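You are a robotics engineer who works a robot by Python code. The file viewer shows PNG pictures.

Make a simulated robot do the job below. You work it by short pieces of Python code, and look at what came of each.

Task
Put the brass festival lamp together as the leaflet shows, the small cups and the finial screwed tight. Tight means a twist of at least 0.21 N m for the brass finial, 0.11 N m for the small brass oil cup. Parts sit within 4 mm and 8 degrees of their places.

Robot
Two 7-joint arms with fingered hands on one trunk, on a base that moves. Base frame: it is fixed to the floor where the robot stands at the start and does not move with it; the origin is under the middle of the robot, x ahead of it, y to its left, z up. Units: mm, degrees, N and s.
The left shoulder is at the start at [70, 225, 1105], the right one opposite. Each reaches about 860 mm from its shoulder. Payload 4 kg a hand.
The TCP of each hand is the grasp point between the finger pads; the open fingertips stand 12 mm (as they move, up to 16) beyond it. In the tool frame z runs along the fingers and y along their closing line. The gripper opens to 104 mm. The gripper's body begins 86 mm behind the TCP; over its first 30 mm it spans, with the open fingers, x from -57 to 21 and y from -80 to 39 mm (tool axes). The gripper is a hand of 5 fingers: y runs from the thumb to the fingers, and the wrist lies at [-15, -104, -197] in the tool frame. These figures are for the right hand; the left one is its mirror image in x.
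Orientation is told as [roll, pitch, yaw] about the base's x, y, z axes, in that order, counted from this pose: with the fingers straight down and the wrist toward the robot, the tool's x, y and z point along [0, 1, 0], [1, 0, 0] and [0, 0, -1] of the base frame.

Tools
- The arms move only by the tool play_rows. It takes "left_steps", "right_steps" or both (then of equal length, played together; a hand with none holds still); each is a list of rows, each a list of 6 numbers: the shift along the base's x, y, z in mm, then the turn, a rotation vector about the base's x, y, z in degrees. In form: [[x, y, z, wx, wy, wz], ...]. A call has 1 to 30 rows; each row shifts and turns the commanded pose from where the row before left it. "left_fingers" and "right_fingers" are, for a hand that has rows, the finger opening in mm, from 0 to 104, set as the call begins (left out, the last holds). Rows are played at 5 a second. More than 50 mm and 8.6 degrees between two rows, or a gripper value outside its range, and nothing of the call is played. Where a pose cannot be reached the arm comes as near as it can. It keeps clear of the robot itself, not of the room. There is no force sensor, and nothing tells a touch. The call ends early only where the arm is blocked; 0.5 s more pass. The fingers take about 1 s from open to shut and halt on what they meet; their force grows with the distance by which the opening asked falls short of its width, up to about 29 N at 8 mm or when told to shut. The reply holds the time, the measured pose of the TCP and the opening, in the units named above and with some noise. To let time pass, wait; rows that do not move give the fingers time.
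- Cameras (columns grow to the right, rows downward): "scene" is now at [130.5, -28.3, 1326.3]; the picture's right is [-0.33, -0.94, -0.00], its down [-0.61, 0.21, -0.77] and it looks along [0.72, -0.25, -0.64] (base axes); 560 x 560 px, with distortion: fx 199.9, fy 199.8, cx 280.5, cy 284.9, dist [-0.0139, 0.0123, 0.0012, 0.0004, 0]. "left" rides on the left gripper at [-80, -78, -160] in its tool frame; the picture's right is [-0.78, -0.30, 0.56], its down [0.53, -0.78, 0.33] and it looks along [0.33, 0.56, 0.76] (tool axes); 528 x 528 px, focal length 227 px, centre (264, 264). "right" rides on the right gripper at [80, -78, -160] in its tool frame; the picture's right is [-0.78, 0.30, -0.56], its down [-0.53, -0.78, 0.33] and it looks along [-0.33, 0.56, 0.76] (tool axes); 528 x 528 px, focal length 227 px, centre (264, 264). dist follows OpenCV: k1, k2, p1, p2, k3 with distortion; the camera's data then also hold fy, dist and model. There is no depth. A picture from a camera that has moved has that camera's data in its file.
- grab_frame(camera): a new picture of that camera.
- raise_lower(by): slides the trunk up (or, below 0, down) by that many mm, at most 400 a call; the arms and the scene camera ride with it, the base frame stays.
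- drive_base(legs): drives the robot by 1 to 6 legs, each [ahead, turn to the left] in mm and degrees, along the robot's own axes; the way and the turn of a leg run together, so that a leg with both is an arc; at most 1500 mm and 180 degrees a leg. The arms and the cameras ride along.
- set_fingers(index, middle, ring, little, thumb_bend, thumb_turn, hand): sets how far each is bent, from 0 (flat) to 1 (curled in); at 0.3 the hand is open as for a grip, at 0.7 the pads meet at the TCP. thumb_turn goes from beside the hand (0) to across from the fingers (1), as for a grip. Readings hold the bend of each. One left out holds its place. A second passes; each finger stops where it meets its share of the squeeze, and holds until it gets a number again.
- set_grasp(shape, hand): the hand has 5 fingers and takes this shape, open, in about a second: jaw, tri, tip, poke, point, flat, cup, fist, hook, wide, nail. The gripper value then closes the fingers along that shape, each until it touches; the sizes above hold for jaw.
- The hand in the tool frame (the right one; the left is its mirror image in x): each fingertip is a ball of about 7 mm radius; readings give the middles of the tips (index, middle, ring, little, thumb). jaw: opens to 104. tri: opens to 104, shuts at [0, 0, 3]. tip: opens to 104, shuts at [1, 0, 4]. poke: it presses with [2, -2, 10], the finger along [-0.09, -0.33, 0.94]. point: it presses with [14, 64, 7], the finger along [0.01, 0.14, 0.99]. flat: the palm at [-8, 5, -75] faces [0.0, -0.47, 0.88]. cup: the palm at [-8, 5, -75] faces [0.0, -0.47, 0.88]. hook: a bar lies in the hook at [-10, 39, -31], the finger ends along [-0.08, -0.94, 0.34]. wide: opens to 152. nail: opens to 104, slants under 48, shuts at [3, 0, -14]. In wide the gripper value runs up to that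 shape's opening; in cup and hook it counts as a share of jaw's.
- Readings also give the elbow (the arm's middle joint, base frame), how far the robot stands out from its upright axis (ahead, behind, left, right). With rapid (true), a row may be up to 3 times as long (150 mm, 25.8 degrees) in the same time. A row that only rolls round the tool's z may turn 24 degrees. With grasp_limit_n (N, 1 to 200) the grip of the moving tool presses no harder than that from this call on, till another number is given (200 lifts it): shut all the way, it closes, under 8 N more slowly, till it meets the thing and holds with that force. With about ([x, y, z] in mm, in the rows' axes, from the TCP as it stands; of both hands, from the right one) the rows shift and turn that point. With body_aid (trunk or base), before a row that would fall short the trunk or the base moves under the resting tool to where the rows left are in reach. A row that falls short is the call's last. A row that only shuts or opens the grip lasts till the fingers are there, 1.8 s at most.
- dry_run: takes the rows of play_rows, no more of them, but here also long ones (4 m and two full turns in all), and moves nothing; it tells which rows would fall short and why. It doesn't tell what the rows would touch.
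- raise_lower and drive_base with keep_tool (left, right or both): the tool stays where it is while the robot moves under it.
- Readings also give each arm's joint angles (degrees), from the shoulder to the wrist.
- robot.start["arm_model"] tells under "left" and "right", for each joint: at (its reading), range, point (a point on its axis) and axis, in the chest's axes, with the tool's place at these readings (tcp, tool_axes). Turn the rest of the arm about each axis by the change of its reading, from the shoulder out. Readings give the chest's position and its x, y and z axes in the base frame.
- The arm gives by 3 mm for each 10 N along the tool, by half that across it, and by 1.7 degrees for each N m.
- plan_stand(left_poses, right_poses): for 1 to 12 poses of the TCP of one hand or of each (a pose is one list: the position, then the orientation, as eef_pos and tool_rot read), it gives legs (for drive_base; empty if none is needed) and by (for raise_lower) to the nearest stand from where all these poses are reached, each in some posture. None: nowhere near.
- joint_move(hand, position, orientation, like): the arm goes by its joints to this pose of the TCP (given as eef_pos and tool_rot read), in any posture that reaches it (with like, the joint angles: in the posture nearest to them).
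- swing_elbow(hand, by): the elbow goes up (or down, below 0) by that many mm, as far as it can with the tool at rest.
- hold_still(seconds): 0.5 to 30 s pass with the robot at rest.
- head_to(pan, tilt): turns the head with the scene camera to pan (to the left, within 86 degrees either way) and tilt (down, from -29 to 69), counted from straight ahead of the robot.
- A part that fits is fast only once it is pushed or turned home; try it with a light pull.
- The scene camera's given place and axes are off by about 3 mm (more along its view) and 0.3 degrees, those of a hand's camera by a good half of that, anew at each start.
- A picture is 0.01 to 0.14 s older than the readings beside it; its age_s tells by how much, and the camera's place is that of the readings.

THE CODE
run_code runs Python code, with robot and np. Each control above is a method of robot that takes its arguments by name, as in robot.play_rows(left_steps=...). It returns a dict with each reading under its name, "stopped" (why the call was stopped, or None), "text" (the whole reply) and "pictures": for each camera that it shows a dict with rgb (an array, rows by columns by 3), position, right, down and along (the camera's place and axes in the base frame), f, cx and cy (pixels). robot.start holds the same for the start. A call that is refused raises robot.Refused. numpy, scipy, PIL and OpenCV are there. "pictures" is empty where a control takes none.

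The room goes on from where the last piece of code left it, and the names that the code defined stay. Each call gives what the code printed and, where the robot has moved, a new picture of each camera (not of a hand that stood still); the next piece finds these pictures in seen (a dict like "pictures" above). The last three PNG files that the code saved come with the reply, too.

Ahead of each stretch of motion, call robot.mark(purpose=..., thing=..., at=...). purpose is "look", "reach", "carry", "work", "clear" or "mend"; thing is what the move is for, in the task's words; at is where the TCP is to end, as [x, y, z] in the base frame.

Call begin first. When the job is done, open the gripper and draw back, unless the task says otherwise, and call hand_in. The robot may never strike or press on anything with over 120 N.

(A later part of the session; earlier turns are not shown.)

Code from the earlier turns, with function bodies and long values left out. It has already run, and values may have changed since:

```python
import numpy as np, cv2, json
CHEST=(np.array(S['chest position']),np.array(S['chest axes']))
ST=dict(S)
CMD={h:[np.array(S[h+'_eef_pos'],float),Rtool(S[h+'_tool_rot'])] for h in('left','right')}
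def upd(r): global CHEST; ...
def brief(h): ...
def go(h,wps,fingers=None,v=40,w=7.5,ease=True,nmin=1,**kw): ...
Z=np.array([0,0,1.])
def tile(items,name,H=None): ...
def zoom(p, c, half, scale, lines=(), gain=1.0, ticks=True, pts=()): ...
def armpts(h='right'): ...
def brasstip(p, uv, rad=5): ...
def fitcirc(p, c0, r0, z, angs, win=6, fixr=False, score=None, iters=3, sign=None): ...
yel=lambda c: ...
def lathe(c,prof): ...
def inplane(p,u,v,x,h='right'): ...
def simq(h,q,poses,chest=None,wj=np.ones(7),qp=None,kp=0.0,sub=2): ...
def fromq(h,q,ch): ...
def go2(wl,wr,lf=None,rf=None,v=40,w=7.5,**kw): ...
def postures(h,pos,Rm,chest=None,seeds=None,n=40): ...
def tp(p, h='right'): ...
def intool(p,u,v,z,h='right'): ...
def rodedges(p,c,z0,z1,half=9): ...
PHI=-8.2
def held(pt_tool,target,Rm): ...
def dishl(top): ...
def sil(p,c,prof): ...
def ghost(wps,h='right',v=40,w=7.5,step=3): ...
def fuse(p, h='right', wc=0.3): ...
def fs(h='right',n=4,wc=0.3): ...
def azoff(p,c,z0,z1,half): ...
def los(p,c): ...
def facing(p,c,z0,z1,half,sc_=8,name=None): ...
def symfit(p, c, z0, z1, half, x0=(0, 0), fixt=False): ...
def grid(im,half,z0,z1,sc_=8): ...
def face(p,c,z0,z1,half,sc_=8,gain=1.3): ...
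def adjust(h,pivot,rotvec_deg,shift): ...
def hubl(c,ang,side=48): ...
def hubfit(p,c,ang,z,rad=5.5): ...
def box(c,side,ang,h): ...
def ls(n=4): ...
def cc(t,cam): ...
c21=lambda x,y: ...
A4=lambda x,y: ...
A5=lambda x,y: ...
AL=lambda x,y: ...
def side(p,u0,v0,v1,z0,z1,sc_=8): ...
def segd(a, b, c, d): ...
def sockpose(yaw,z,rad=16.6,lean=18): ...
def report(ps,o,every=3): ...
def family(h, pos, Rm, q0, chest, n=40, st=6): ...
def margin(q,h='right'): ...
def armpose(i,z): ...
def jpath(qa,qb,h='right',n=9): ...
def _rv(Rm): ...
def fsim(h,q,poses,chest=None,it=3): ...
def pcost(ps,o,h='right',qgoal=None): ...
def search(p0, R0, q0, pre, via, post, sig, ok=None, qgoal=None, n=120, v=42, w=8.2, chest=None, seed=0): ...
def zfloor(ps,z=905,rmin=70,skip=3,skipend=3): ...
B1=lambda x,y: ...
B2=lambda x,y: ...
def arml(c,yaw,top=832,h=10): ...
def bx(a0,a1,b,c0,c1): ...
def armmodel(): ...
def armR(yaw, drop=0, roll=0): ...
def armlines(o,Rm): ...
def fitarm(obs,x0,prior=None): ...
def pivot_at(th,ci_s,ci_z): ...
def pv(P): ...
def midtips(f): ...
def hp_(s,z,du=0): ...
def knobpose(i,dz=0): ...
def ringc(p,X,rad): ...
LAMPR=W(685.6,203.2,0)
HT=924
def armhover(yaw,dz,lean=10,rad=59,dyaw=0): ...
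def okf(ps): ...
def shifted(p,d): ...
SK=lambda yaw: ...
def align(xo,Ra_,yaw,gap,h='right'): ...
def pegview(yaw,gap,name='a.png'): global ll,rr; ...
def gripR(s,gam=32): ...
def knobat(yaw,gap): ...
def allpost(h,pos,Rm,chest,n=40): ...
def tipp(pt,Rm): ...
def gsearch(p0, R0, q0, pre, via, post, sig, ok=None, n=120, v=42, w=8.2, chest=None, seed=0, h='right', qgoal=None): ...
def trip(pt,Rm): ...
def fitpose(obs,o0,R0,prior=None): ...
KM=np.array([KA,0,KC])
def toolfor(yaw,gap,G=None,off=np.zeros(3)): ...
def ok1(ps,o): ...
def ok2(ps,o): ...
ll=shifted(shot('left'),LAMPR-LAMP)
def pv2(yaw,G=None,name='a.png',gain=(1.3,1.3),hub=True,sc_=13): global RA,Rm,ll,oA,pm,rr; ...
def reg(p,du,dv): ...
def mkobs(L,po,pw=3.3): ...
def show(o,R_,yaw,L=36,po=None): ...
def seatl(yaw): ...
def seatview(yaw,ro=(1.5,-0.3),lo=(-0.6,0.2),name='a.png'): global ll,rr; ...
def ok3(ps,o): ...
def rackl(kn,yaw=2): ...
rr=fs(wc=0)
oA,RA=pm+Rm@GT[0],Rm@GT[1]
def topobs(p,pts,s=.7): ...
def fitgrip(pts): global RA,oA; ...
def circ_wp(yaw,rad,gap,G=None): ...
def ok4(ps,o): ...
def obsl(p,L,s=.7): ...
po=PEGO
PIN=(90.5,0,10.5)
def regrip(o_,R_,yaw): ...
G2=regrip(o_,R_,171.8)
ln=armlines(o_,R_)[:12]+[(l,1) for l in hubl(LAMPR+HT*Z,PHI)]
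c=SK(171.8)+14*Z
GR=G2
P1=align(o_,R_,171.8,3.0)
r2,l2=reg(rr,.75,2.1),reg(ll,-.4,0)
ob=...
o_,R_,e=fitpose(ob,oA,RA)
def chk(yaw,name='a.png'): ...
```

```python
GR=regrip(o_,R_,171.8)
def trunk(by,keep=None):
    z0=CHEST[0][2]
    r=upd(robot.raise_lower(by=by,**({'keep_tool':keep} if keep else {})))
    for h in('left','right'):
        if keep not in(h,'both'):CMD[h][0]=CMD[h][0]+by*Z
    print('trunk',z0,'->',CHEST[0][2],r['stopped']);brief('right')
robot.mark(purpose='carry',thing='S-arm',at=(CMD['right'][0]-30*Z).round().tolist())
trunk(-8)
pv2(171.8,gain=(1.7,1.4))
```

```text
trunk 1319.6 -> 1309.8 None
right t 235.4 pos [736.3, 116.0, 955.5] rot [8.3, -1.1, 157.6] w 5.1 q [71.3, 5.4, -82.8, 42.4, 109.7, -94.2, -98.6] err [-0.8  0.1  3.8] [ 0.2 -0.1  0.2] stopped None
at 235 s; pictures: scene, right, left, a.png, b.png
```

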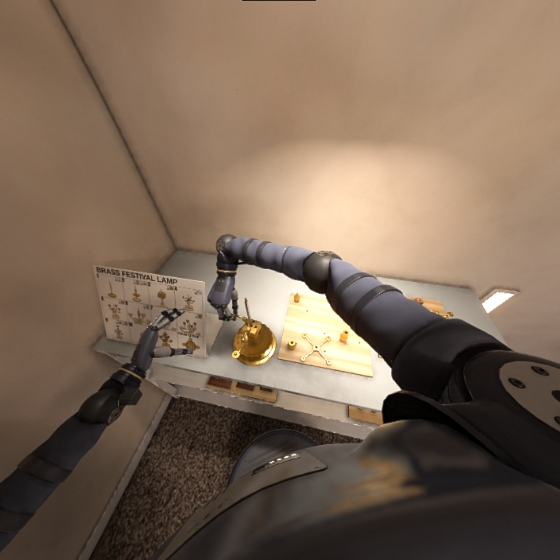

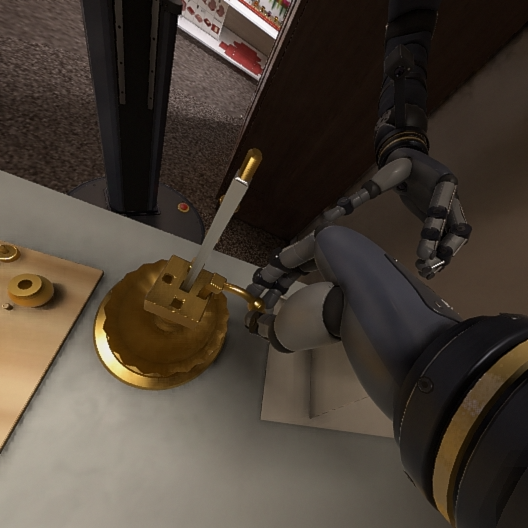

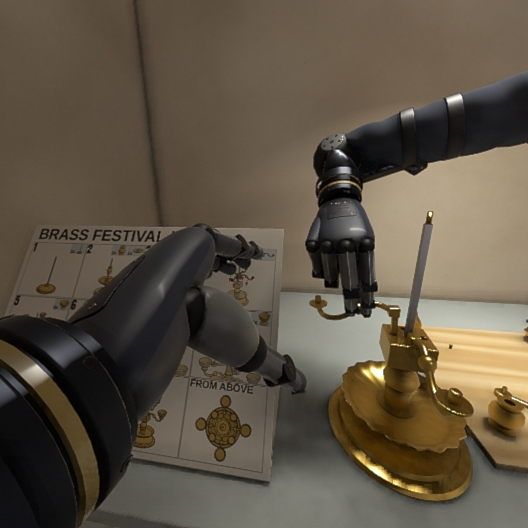

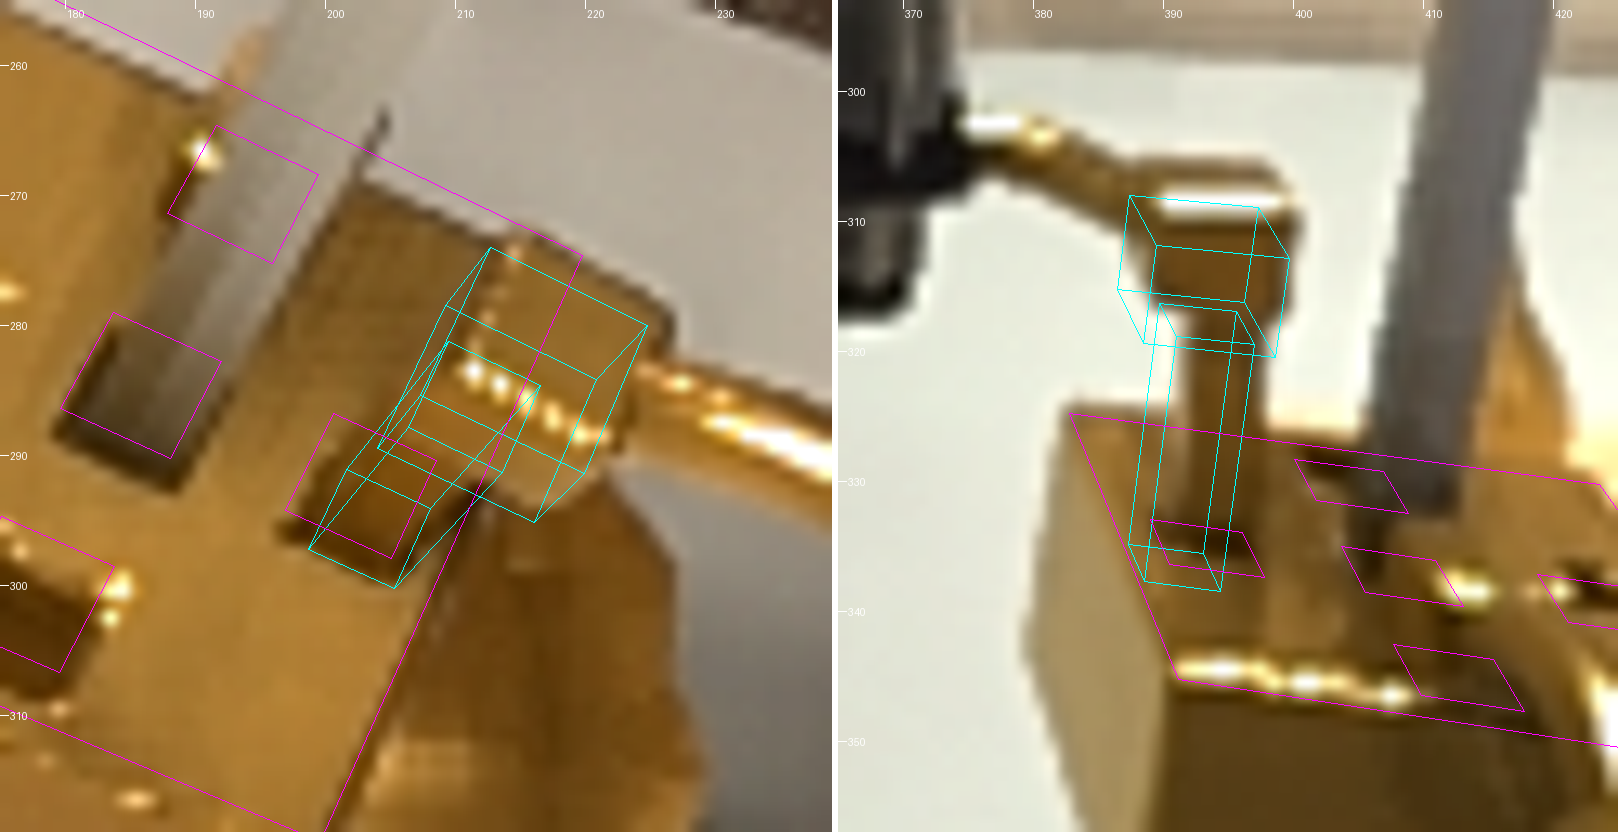

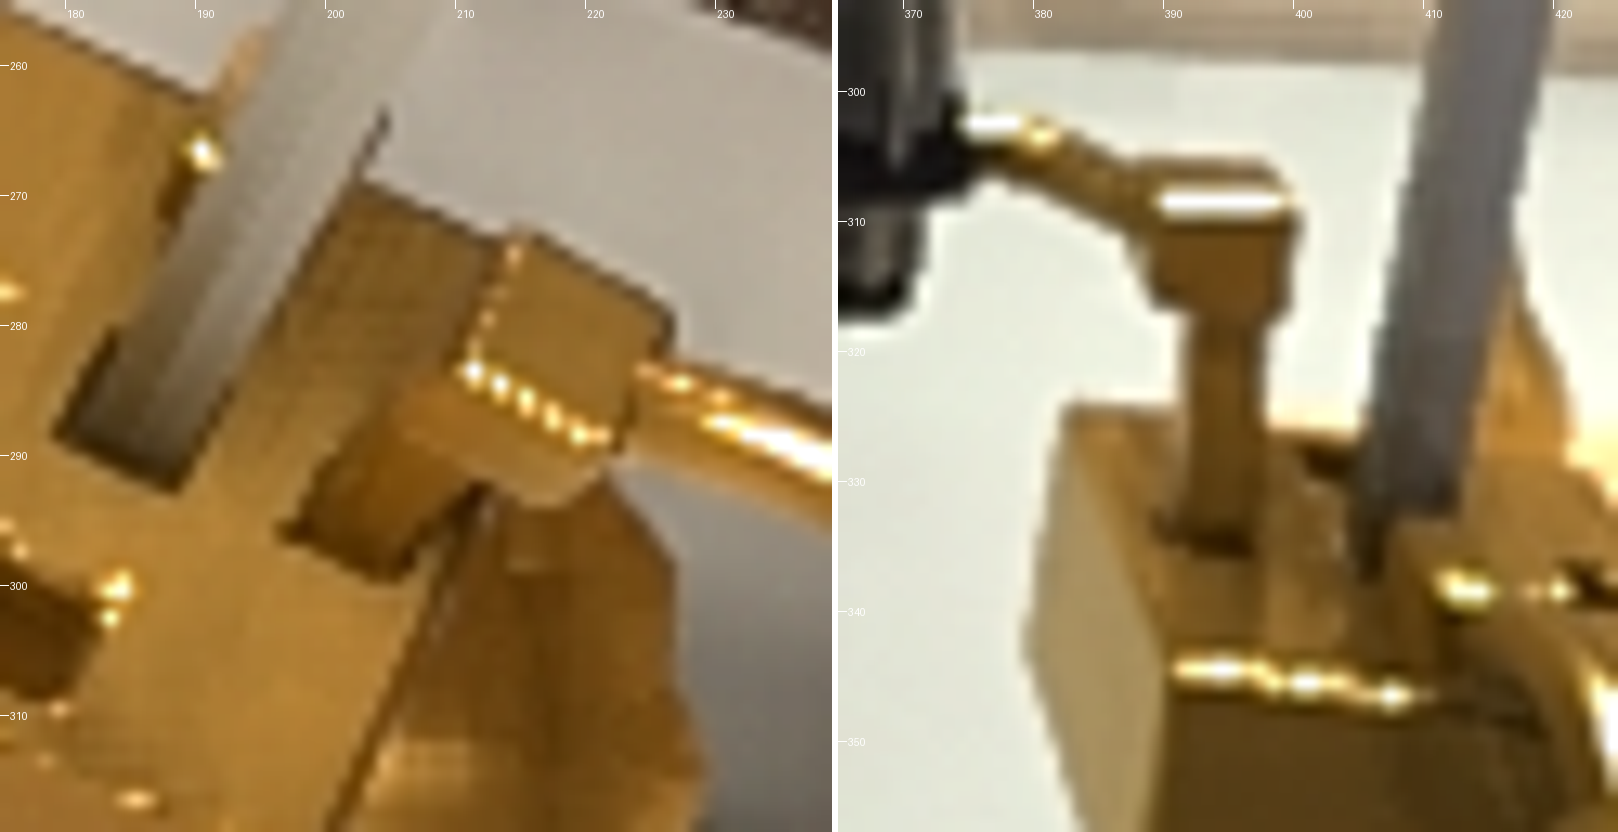

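```python
Ra=armR(171.8)
def wristpt(): p,R_t=CMD['right'];return p+R_t@np.array([-15,-104,-197.])
P1=adjust('right',wristpt(),-0.5*Ra[:,1],np.zeros(3));print(Ra.T@(P1[0]-CMD['right'][0]))
robot.mark(purpose='mend',thing='S-arm',at=P1[0].round().tolist())
go('right',[P1],ease=False,nmin=2)
pv2(171.8,gain=(1.9,1.6))
```

```text
[ 1.7 -0.  -0.3]
right t 236.1 pos [736.5, 116.6, 954.1] rot [8.1, -1.3, 157.6] w 5.1 q [71.1, 5.4, -82.7, 42.3, 109.7, -94.0, -99.0] err [-1.2 -0.9  2.7] [-0.   0.2  0.2] stopped None
at 236 s; pictures: scene, a.png, b.png
```

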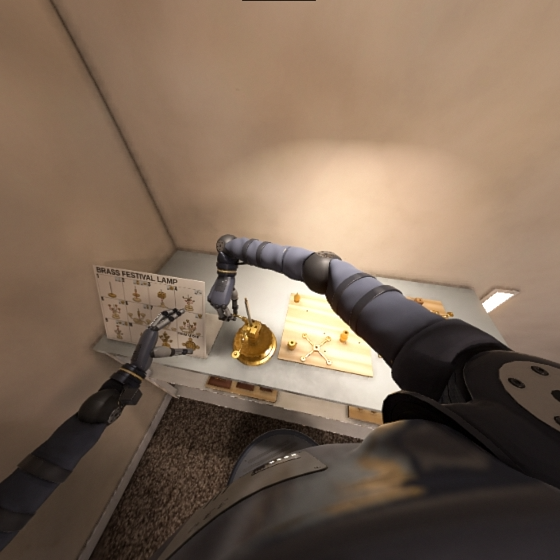

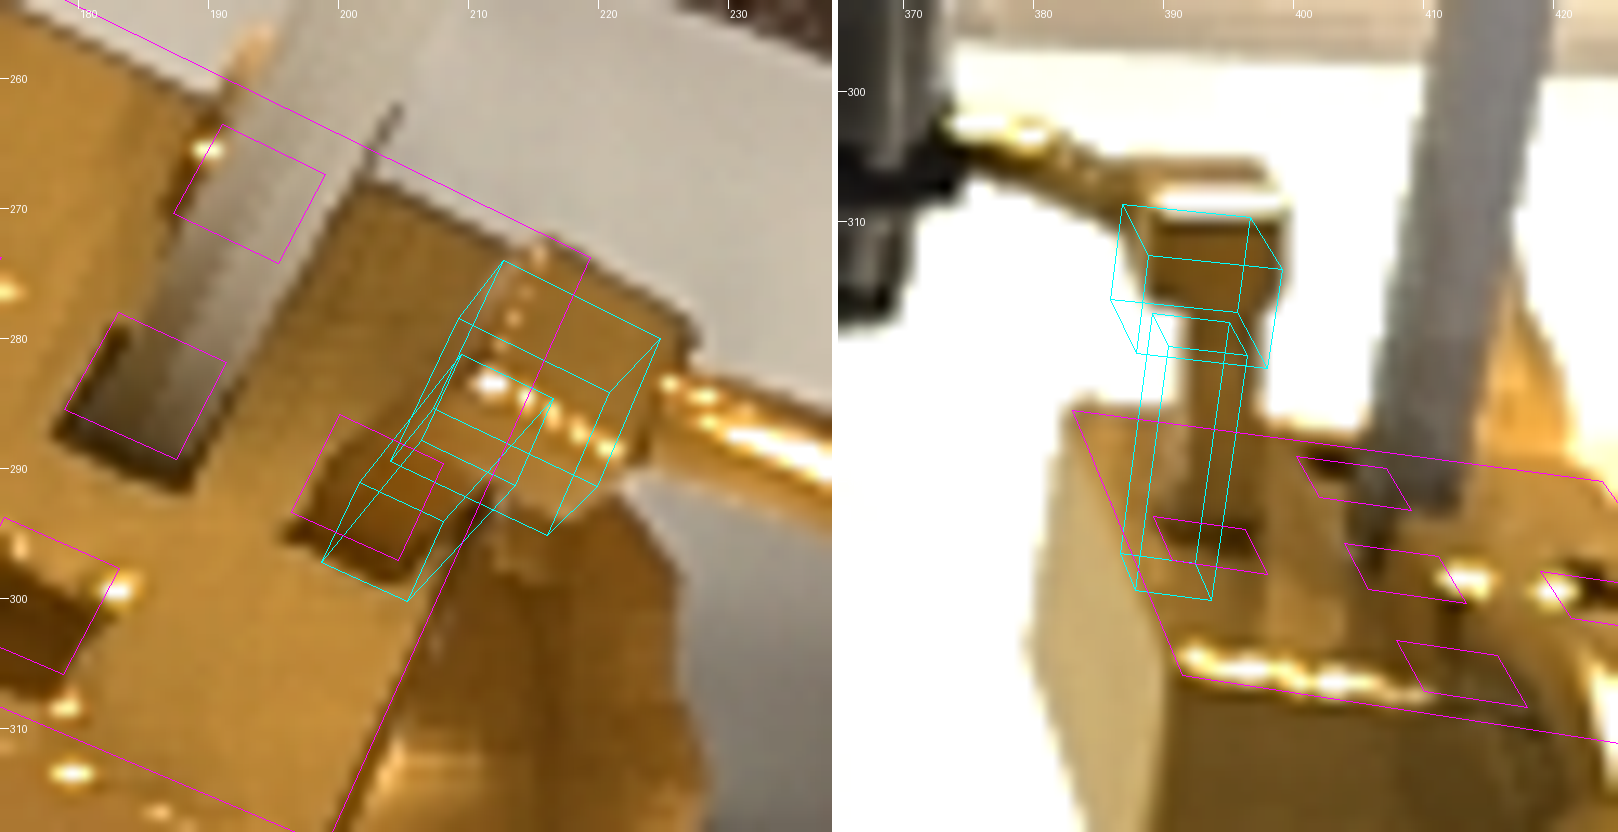

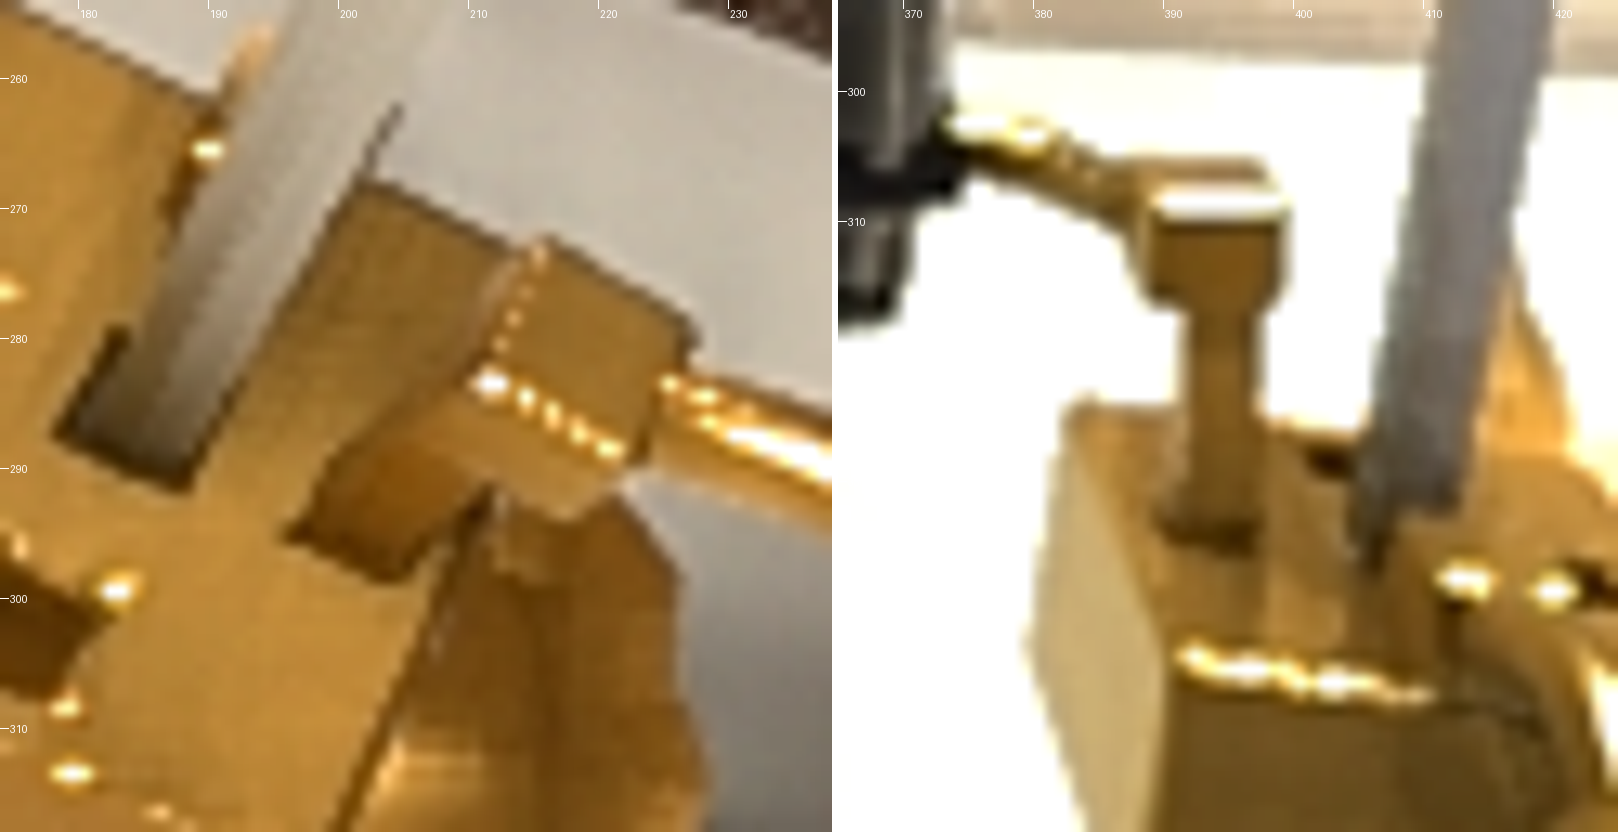

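```python
P1=adjust('right',wristpt(),-0.7*Ra[:,0],0.8*Z);print(Ra.T@(P1[0]-CMD['right'][0]))
robot.mark(purpose='mend',thing='S-arm',at=P1[0].round().tolist())
go('right',[P1],ease=False,nmin=3)
pv2(171.8,gain=(1.9,1.6))
```

```text
[-0.  -2.3 -0.5]
right t 237.1 pos [737.4, 116.5, 953.0] rot [7.7, -0.3, 157.5] w 5.1 q [71.3, 5.7, -82.8, 43.1, 109.1, -93.4, -98.5] err [-2.5 -0.2  2.1] [ 0.2 -0.2  0.1] stopped None
at 237 s; pictures: scene, a.png, b.png
```

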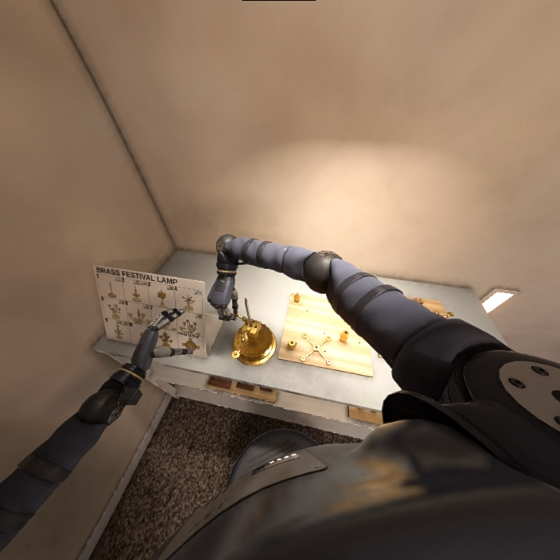

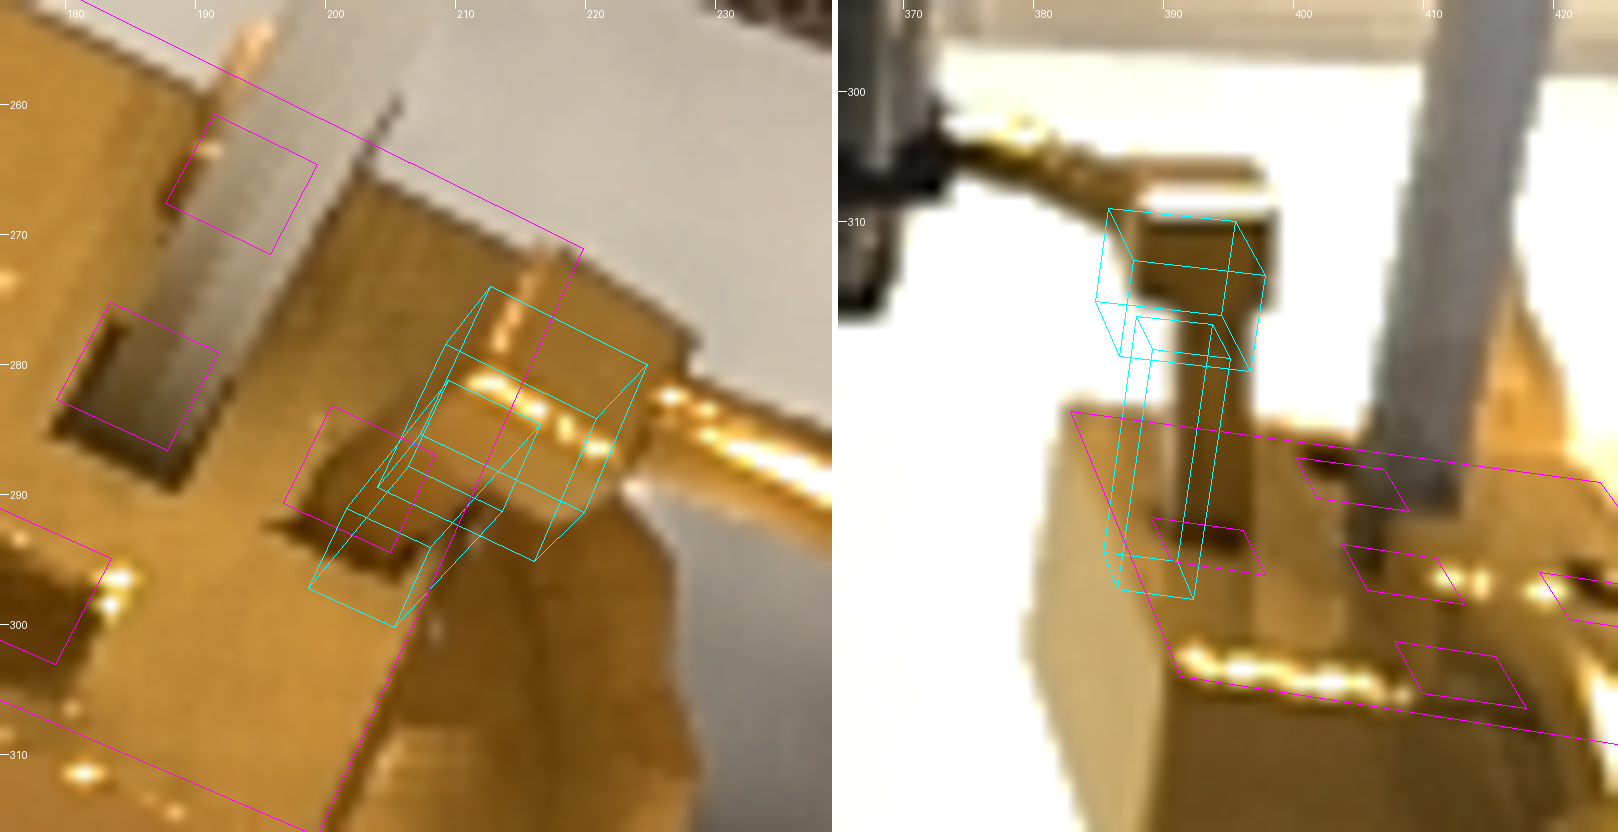

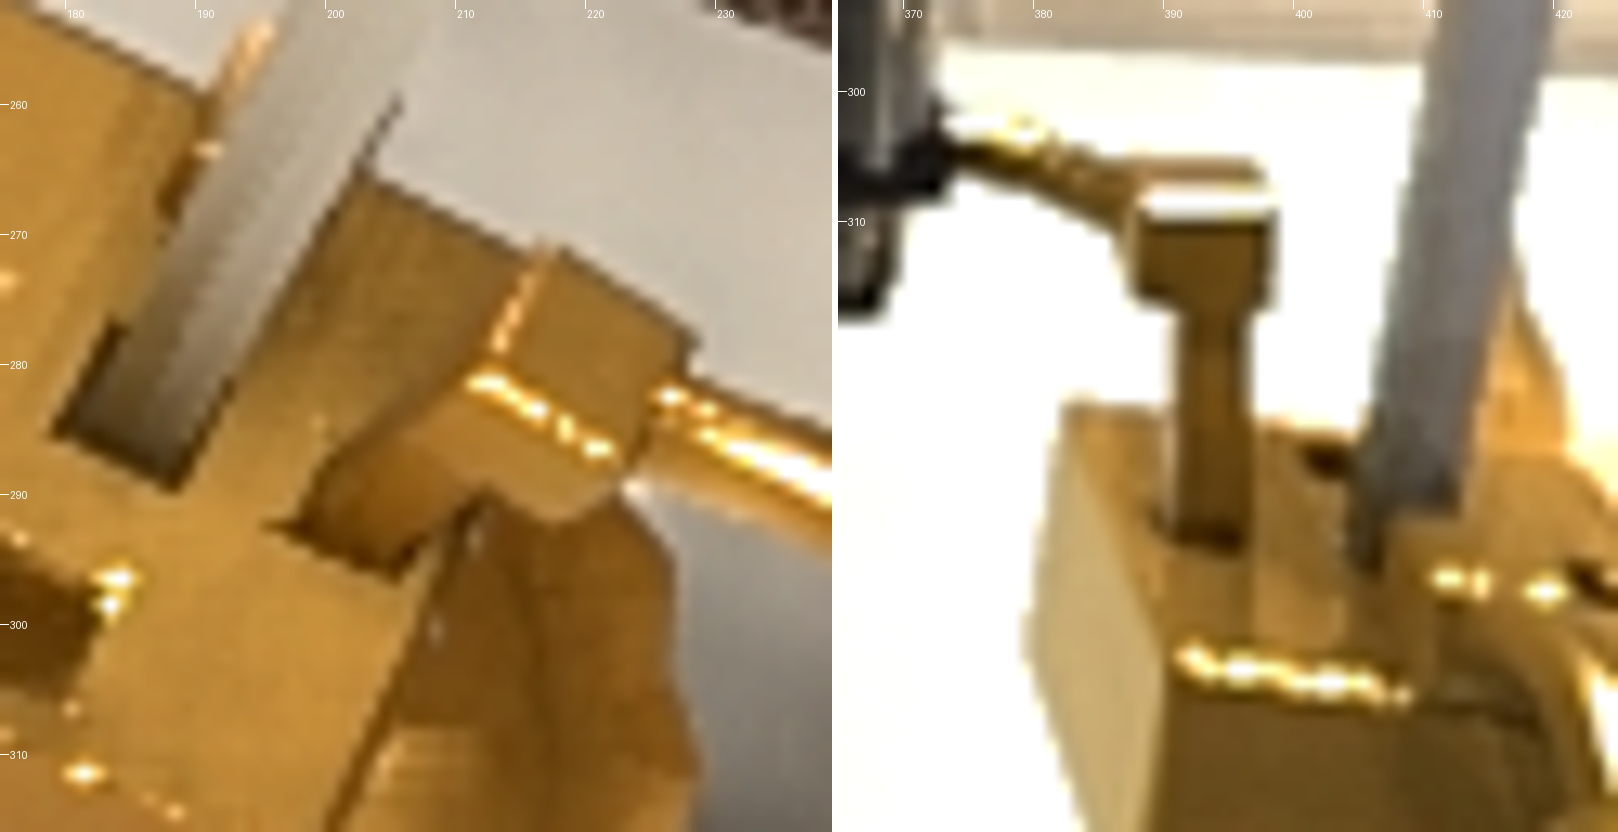

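```python
r2,l2=reg(rr,.25,2.7),reg(ll,-.6,-.5)
zoom(l2,SK(171.8)+Ra@np.array([45,0,22]),(60,35),12,gain=1.5).save('b.png')
ob=topobs(r2,[(216.7,270.3),(228.8,277.5),(211.3,280.8),(223,287.5),(198.5,292),(204.6,295.3),(256.5,304.3)])+obsl(r2,[((-5.5,-5.5,-10),206.5,285.5),((5.5,-5.5,-10),218,292.3)])+obsl(l2,[((-5.5,5.5,0),398.8,308.5),((-5.5,-5.5,0),397,305),((-5.5,5.5,-10),398.5,316.8),((5.5,5.5,-10),388,316.3)])+obsl(l2,[((po+3.3,3.3,-36),391,335),((po-3.3,3.3,-36),396.6,334.8)],1)
o_,R_,e=fitpose(ob,oA,RA);print(e.round(1));show(o_,R_,171.8);chk(171.8)
zoom(rr,(245,300),(45,32),14,gain=1.7).save('c.png');print(ST['right_fingertips'])
```

```text
[ 0.5 -0.4 -0.4 -0.3 -0.3  0.6  0.2  1.4 -0.6 -0.1 -0.2  0.4  1.9  0.7 -0.2 -0.8  0.1 -0.7  0.2  0.7 -0.1  0.1  0.5 -0.1  0.6  0.  -0.1 -0.1  0.4  0.5]
tip in socket frame (a,b,z) [-0.6  0.1  1.4] rot err about a,b,z [-0.2  7.2 -2.4]
[[8.1, 10.9, 3.9], [-8.2, 9.9, 4.7], [-24.9, -3.9, -64.9], [-37.4, -5.9, -70.5], [-0.6, -12.3, 3.5]]
at 237 s; pictures: b.png, a.png, c.png
```

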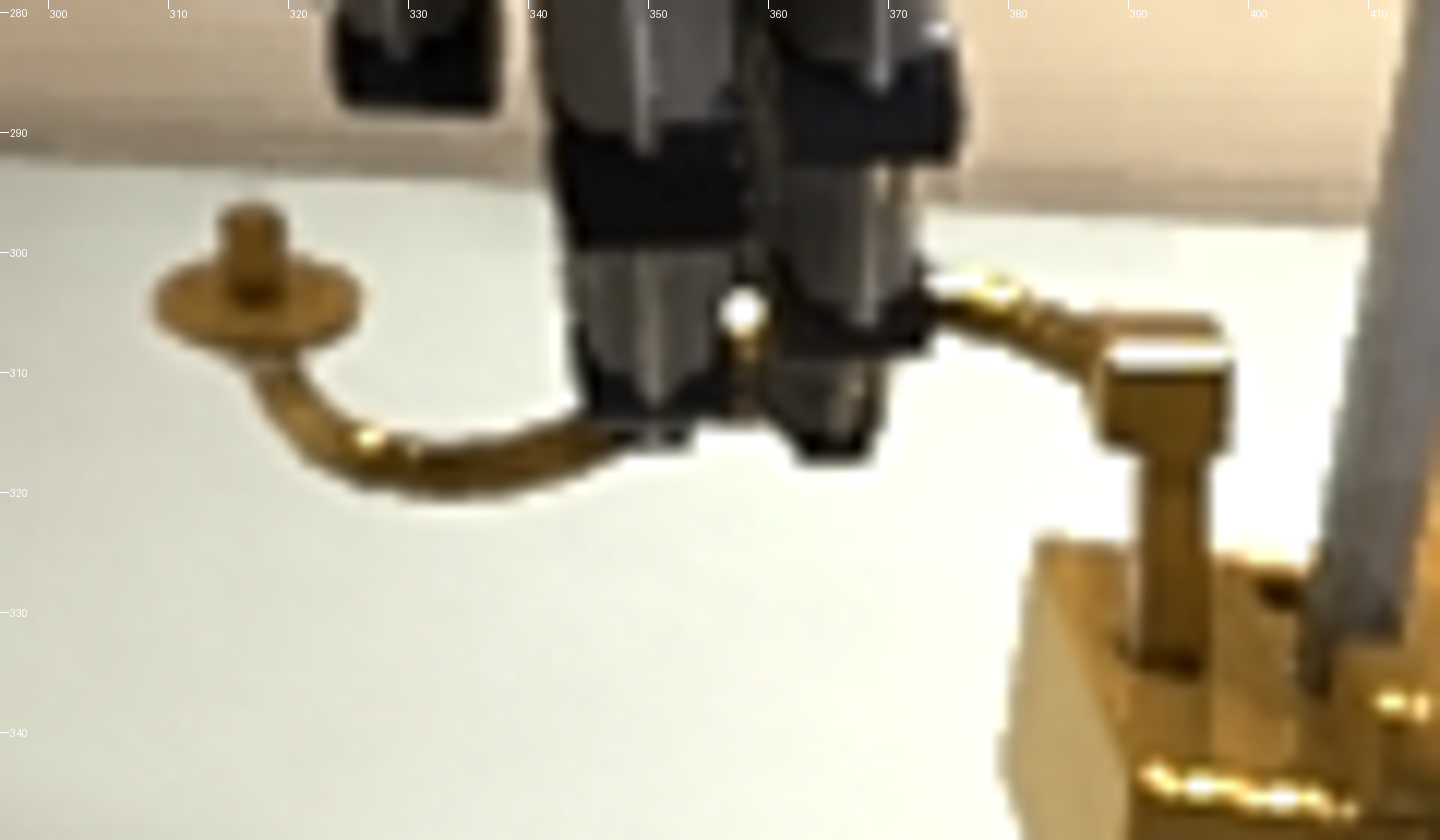

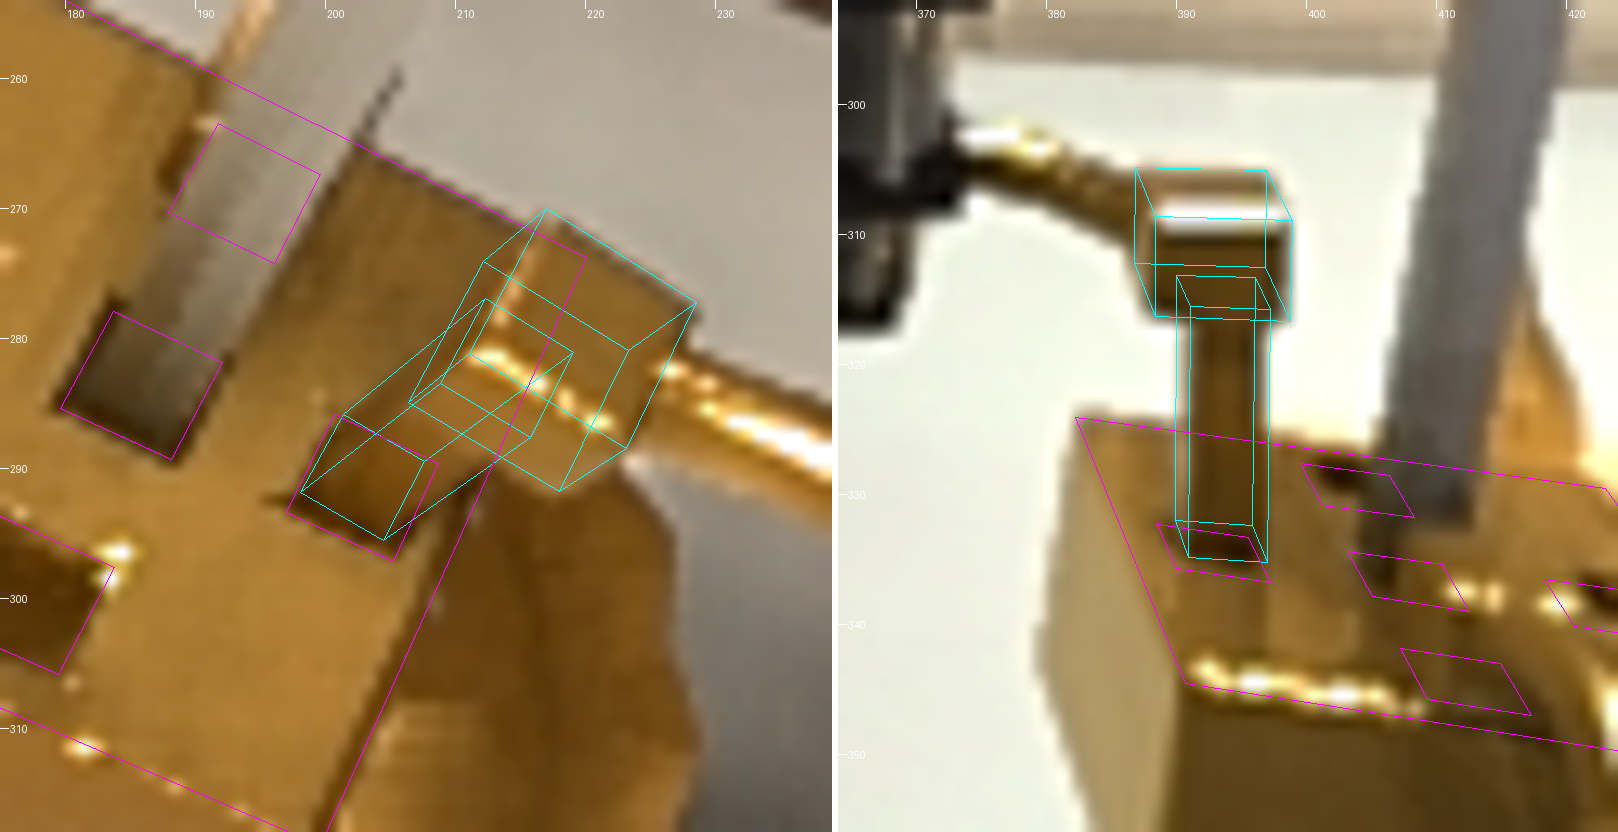

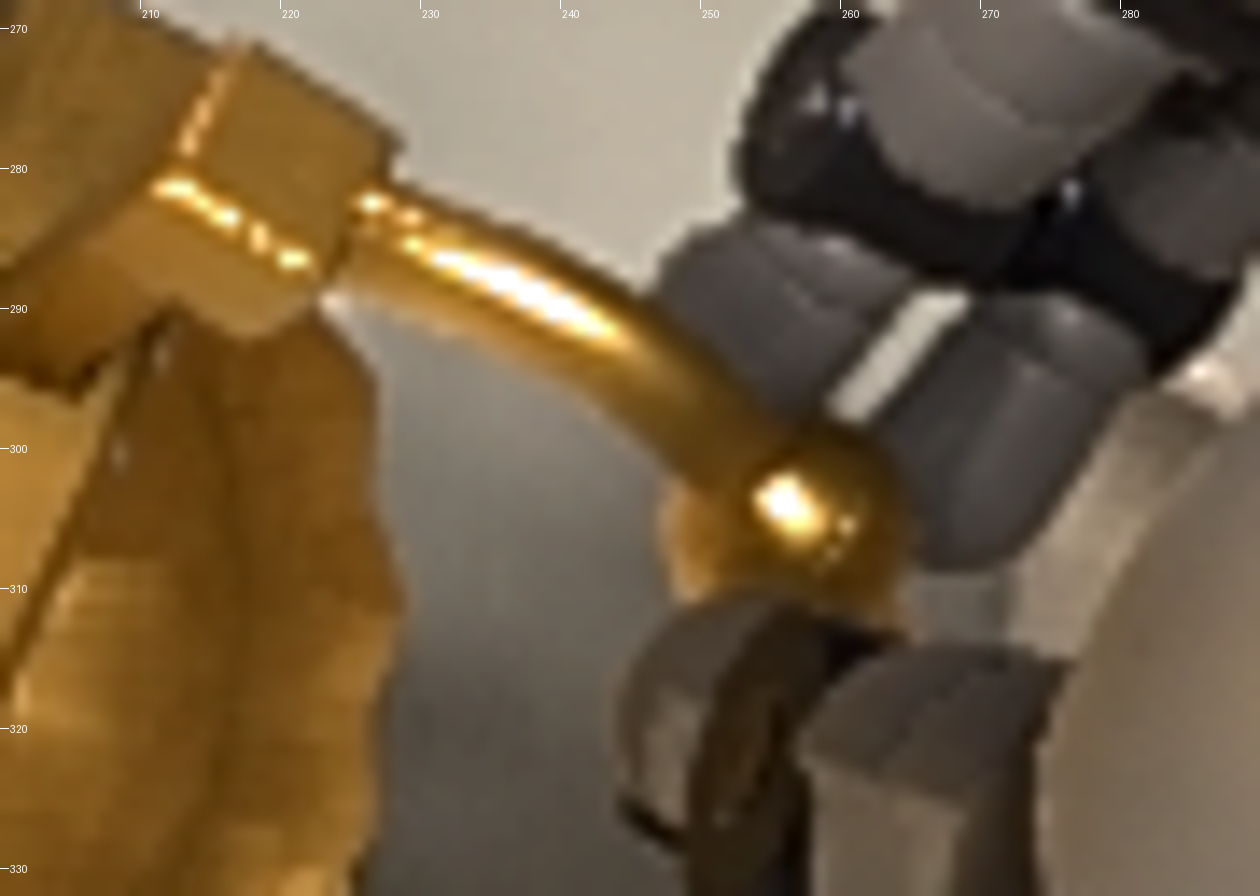

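```python
P1=adjust('right',wristpt(),-0.55*Ra[:,1],np.zeros(3))
robot.mark(purpose='mend',thing='S-arm',at=P1[0].round().tolist())
go('right',[P1],ease=False,nmin=2,fingers=0,grasp_limit_n=11)
GR=regrip(o_,R_,171.8)
pv2(171.8,gain=(1.9,1.5))
```

```text
right t 237.8 pos [738.7, 118.1, 952.2] rot [7.5, -0.5, 157.6] w 4.5 q [71.1, 5.4, -82.7, 42.2, 109.0, -93.3, -99.3] err [-1.8 -0.3  1.7] [-0.   0.1  0.2] stopped None
at 238 s; pictures: scene, a.png, b.png
```

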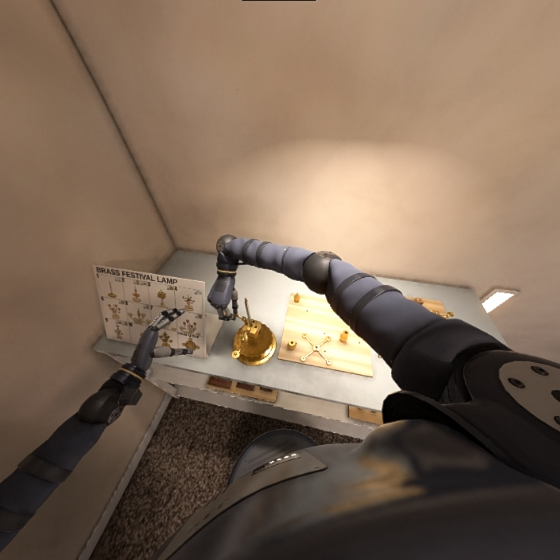

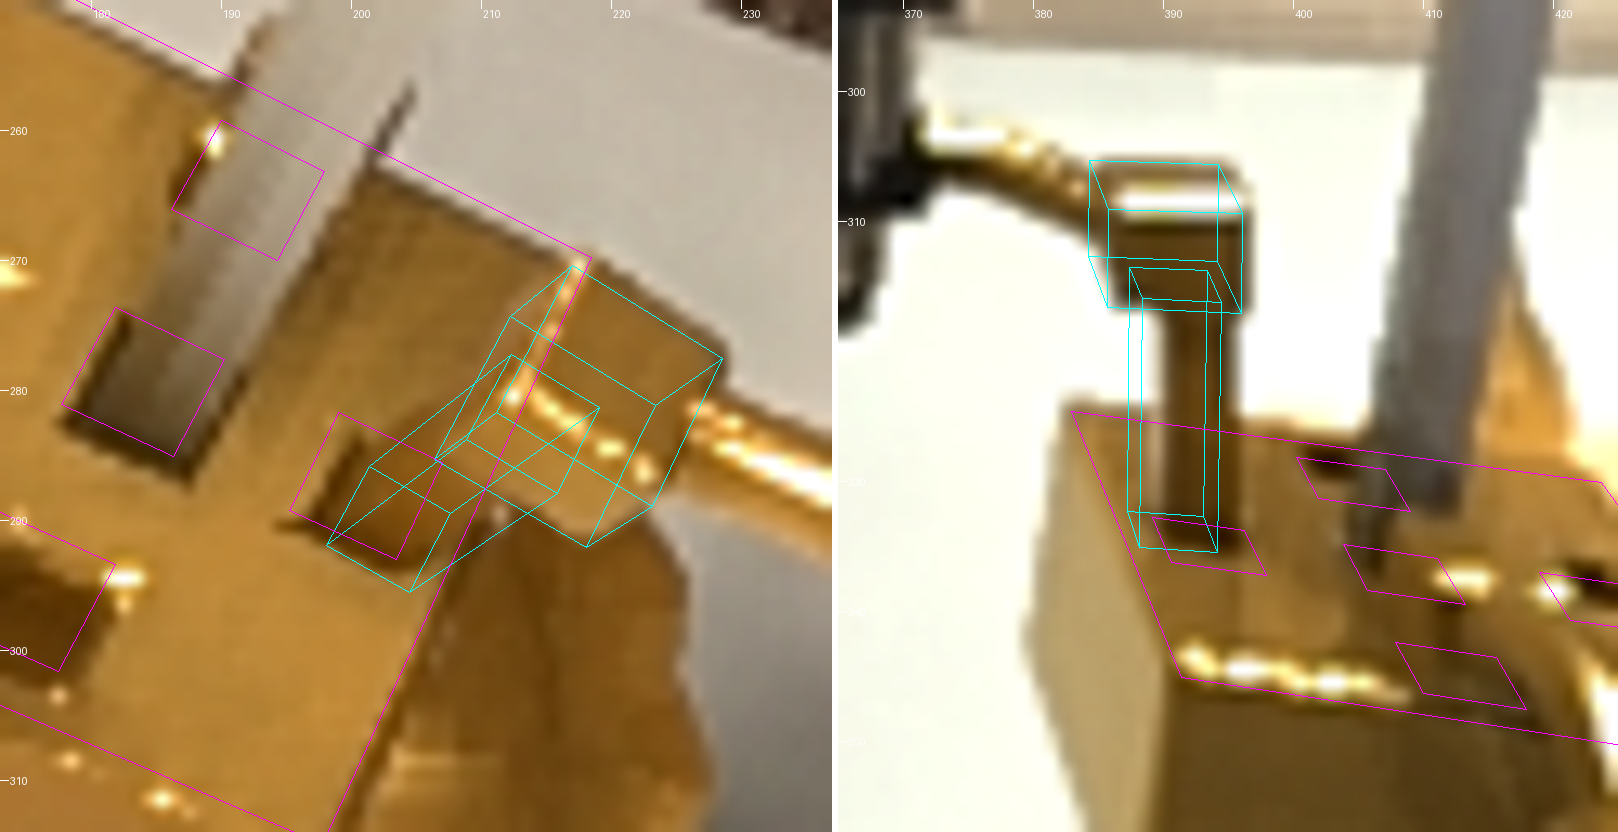

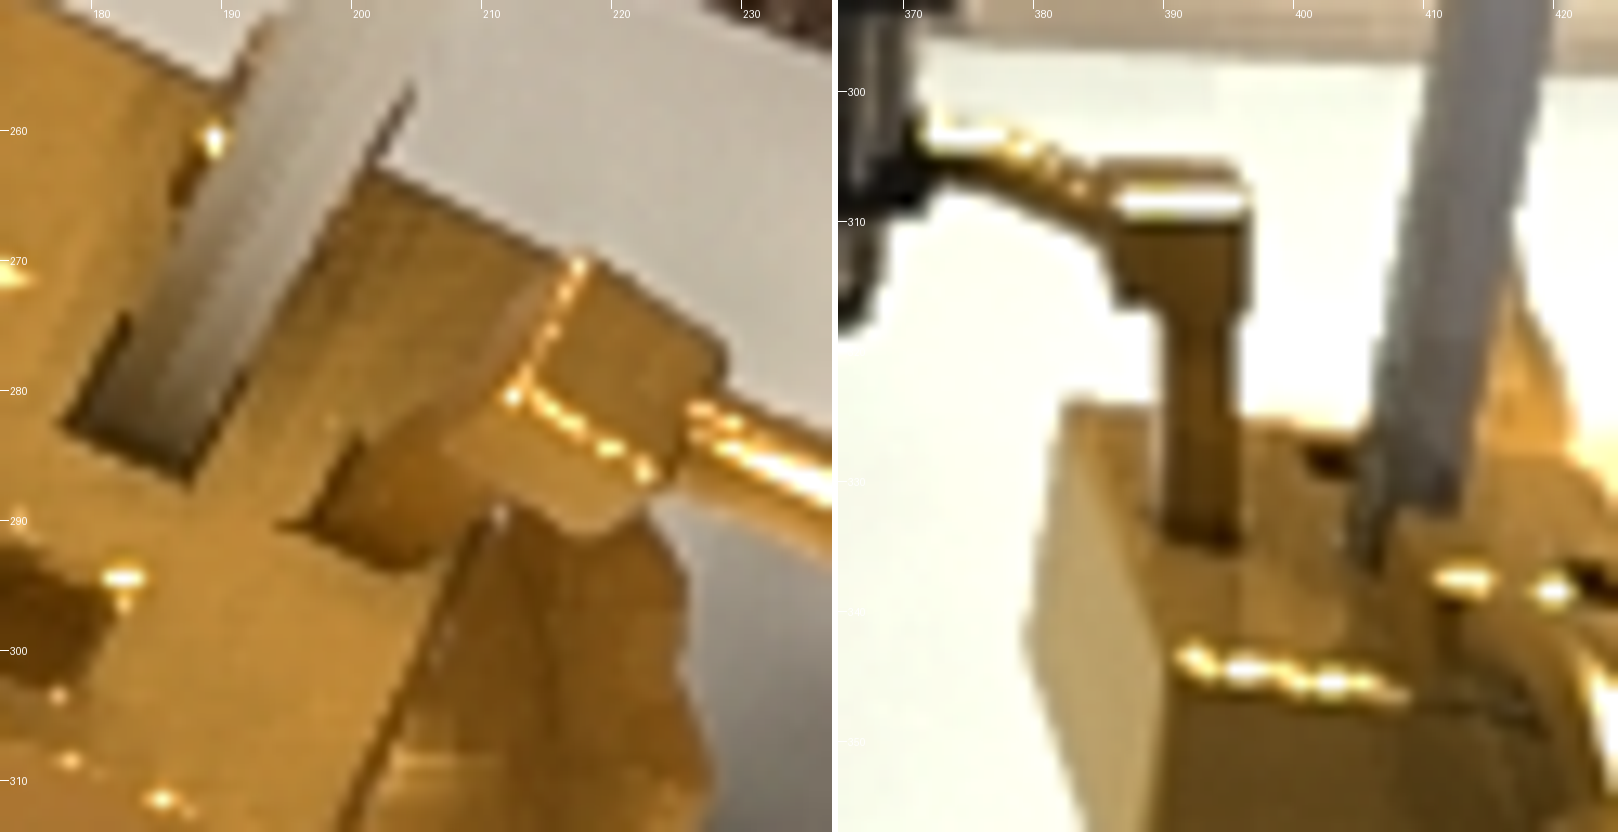

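```python
P1=adjust('right',wristpt(),0.5*Ra[:,0],-1.3*Z);print(Ra.T@(P1[0]-CMD['right'][0]))
robot.mark(purpose='mend',thing='S-arm',at=P1[0].round().tolist())
go('right',[P1],ease=False,nmin=3)
pv2(171.8,gain=(1.9,1.5))
```

```text
[ 0.   1.7 -0.4]
right t 238.5 pos [737.2, 118.9, 953.3] rot [7.5, -0.5, 157.6] w 4.7 q [71.1, 5.5, -82.6, 42.7, 109.0, -93.2, -99.0] err [-1.8 -0.1  3.1] [-0.2 -0.4  0.2] stopped None
at 239 s; pictures: scene, a.png, b.png
```

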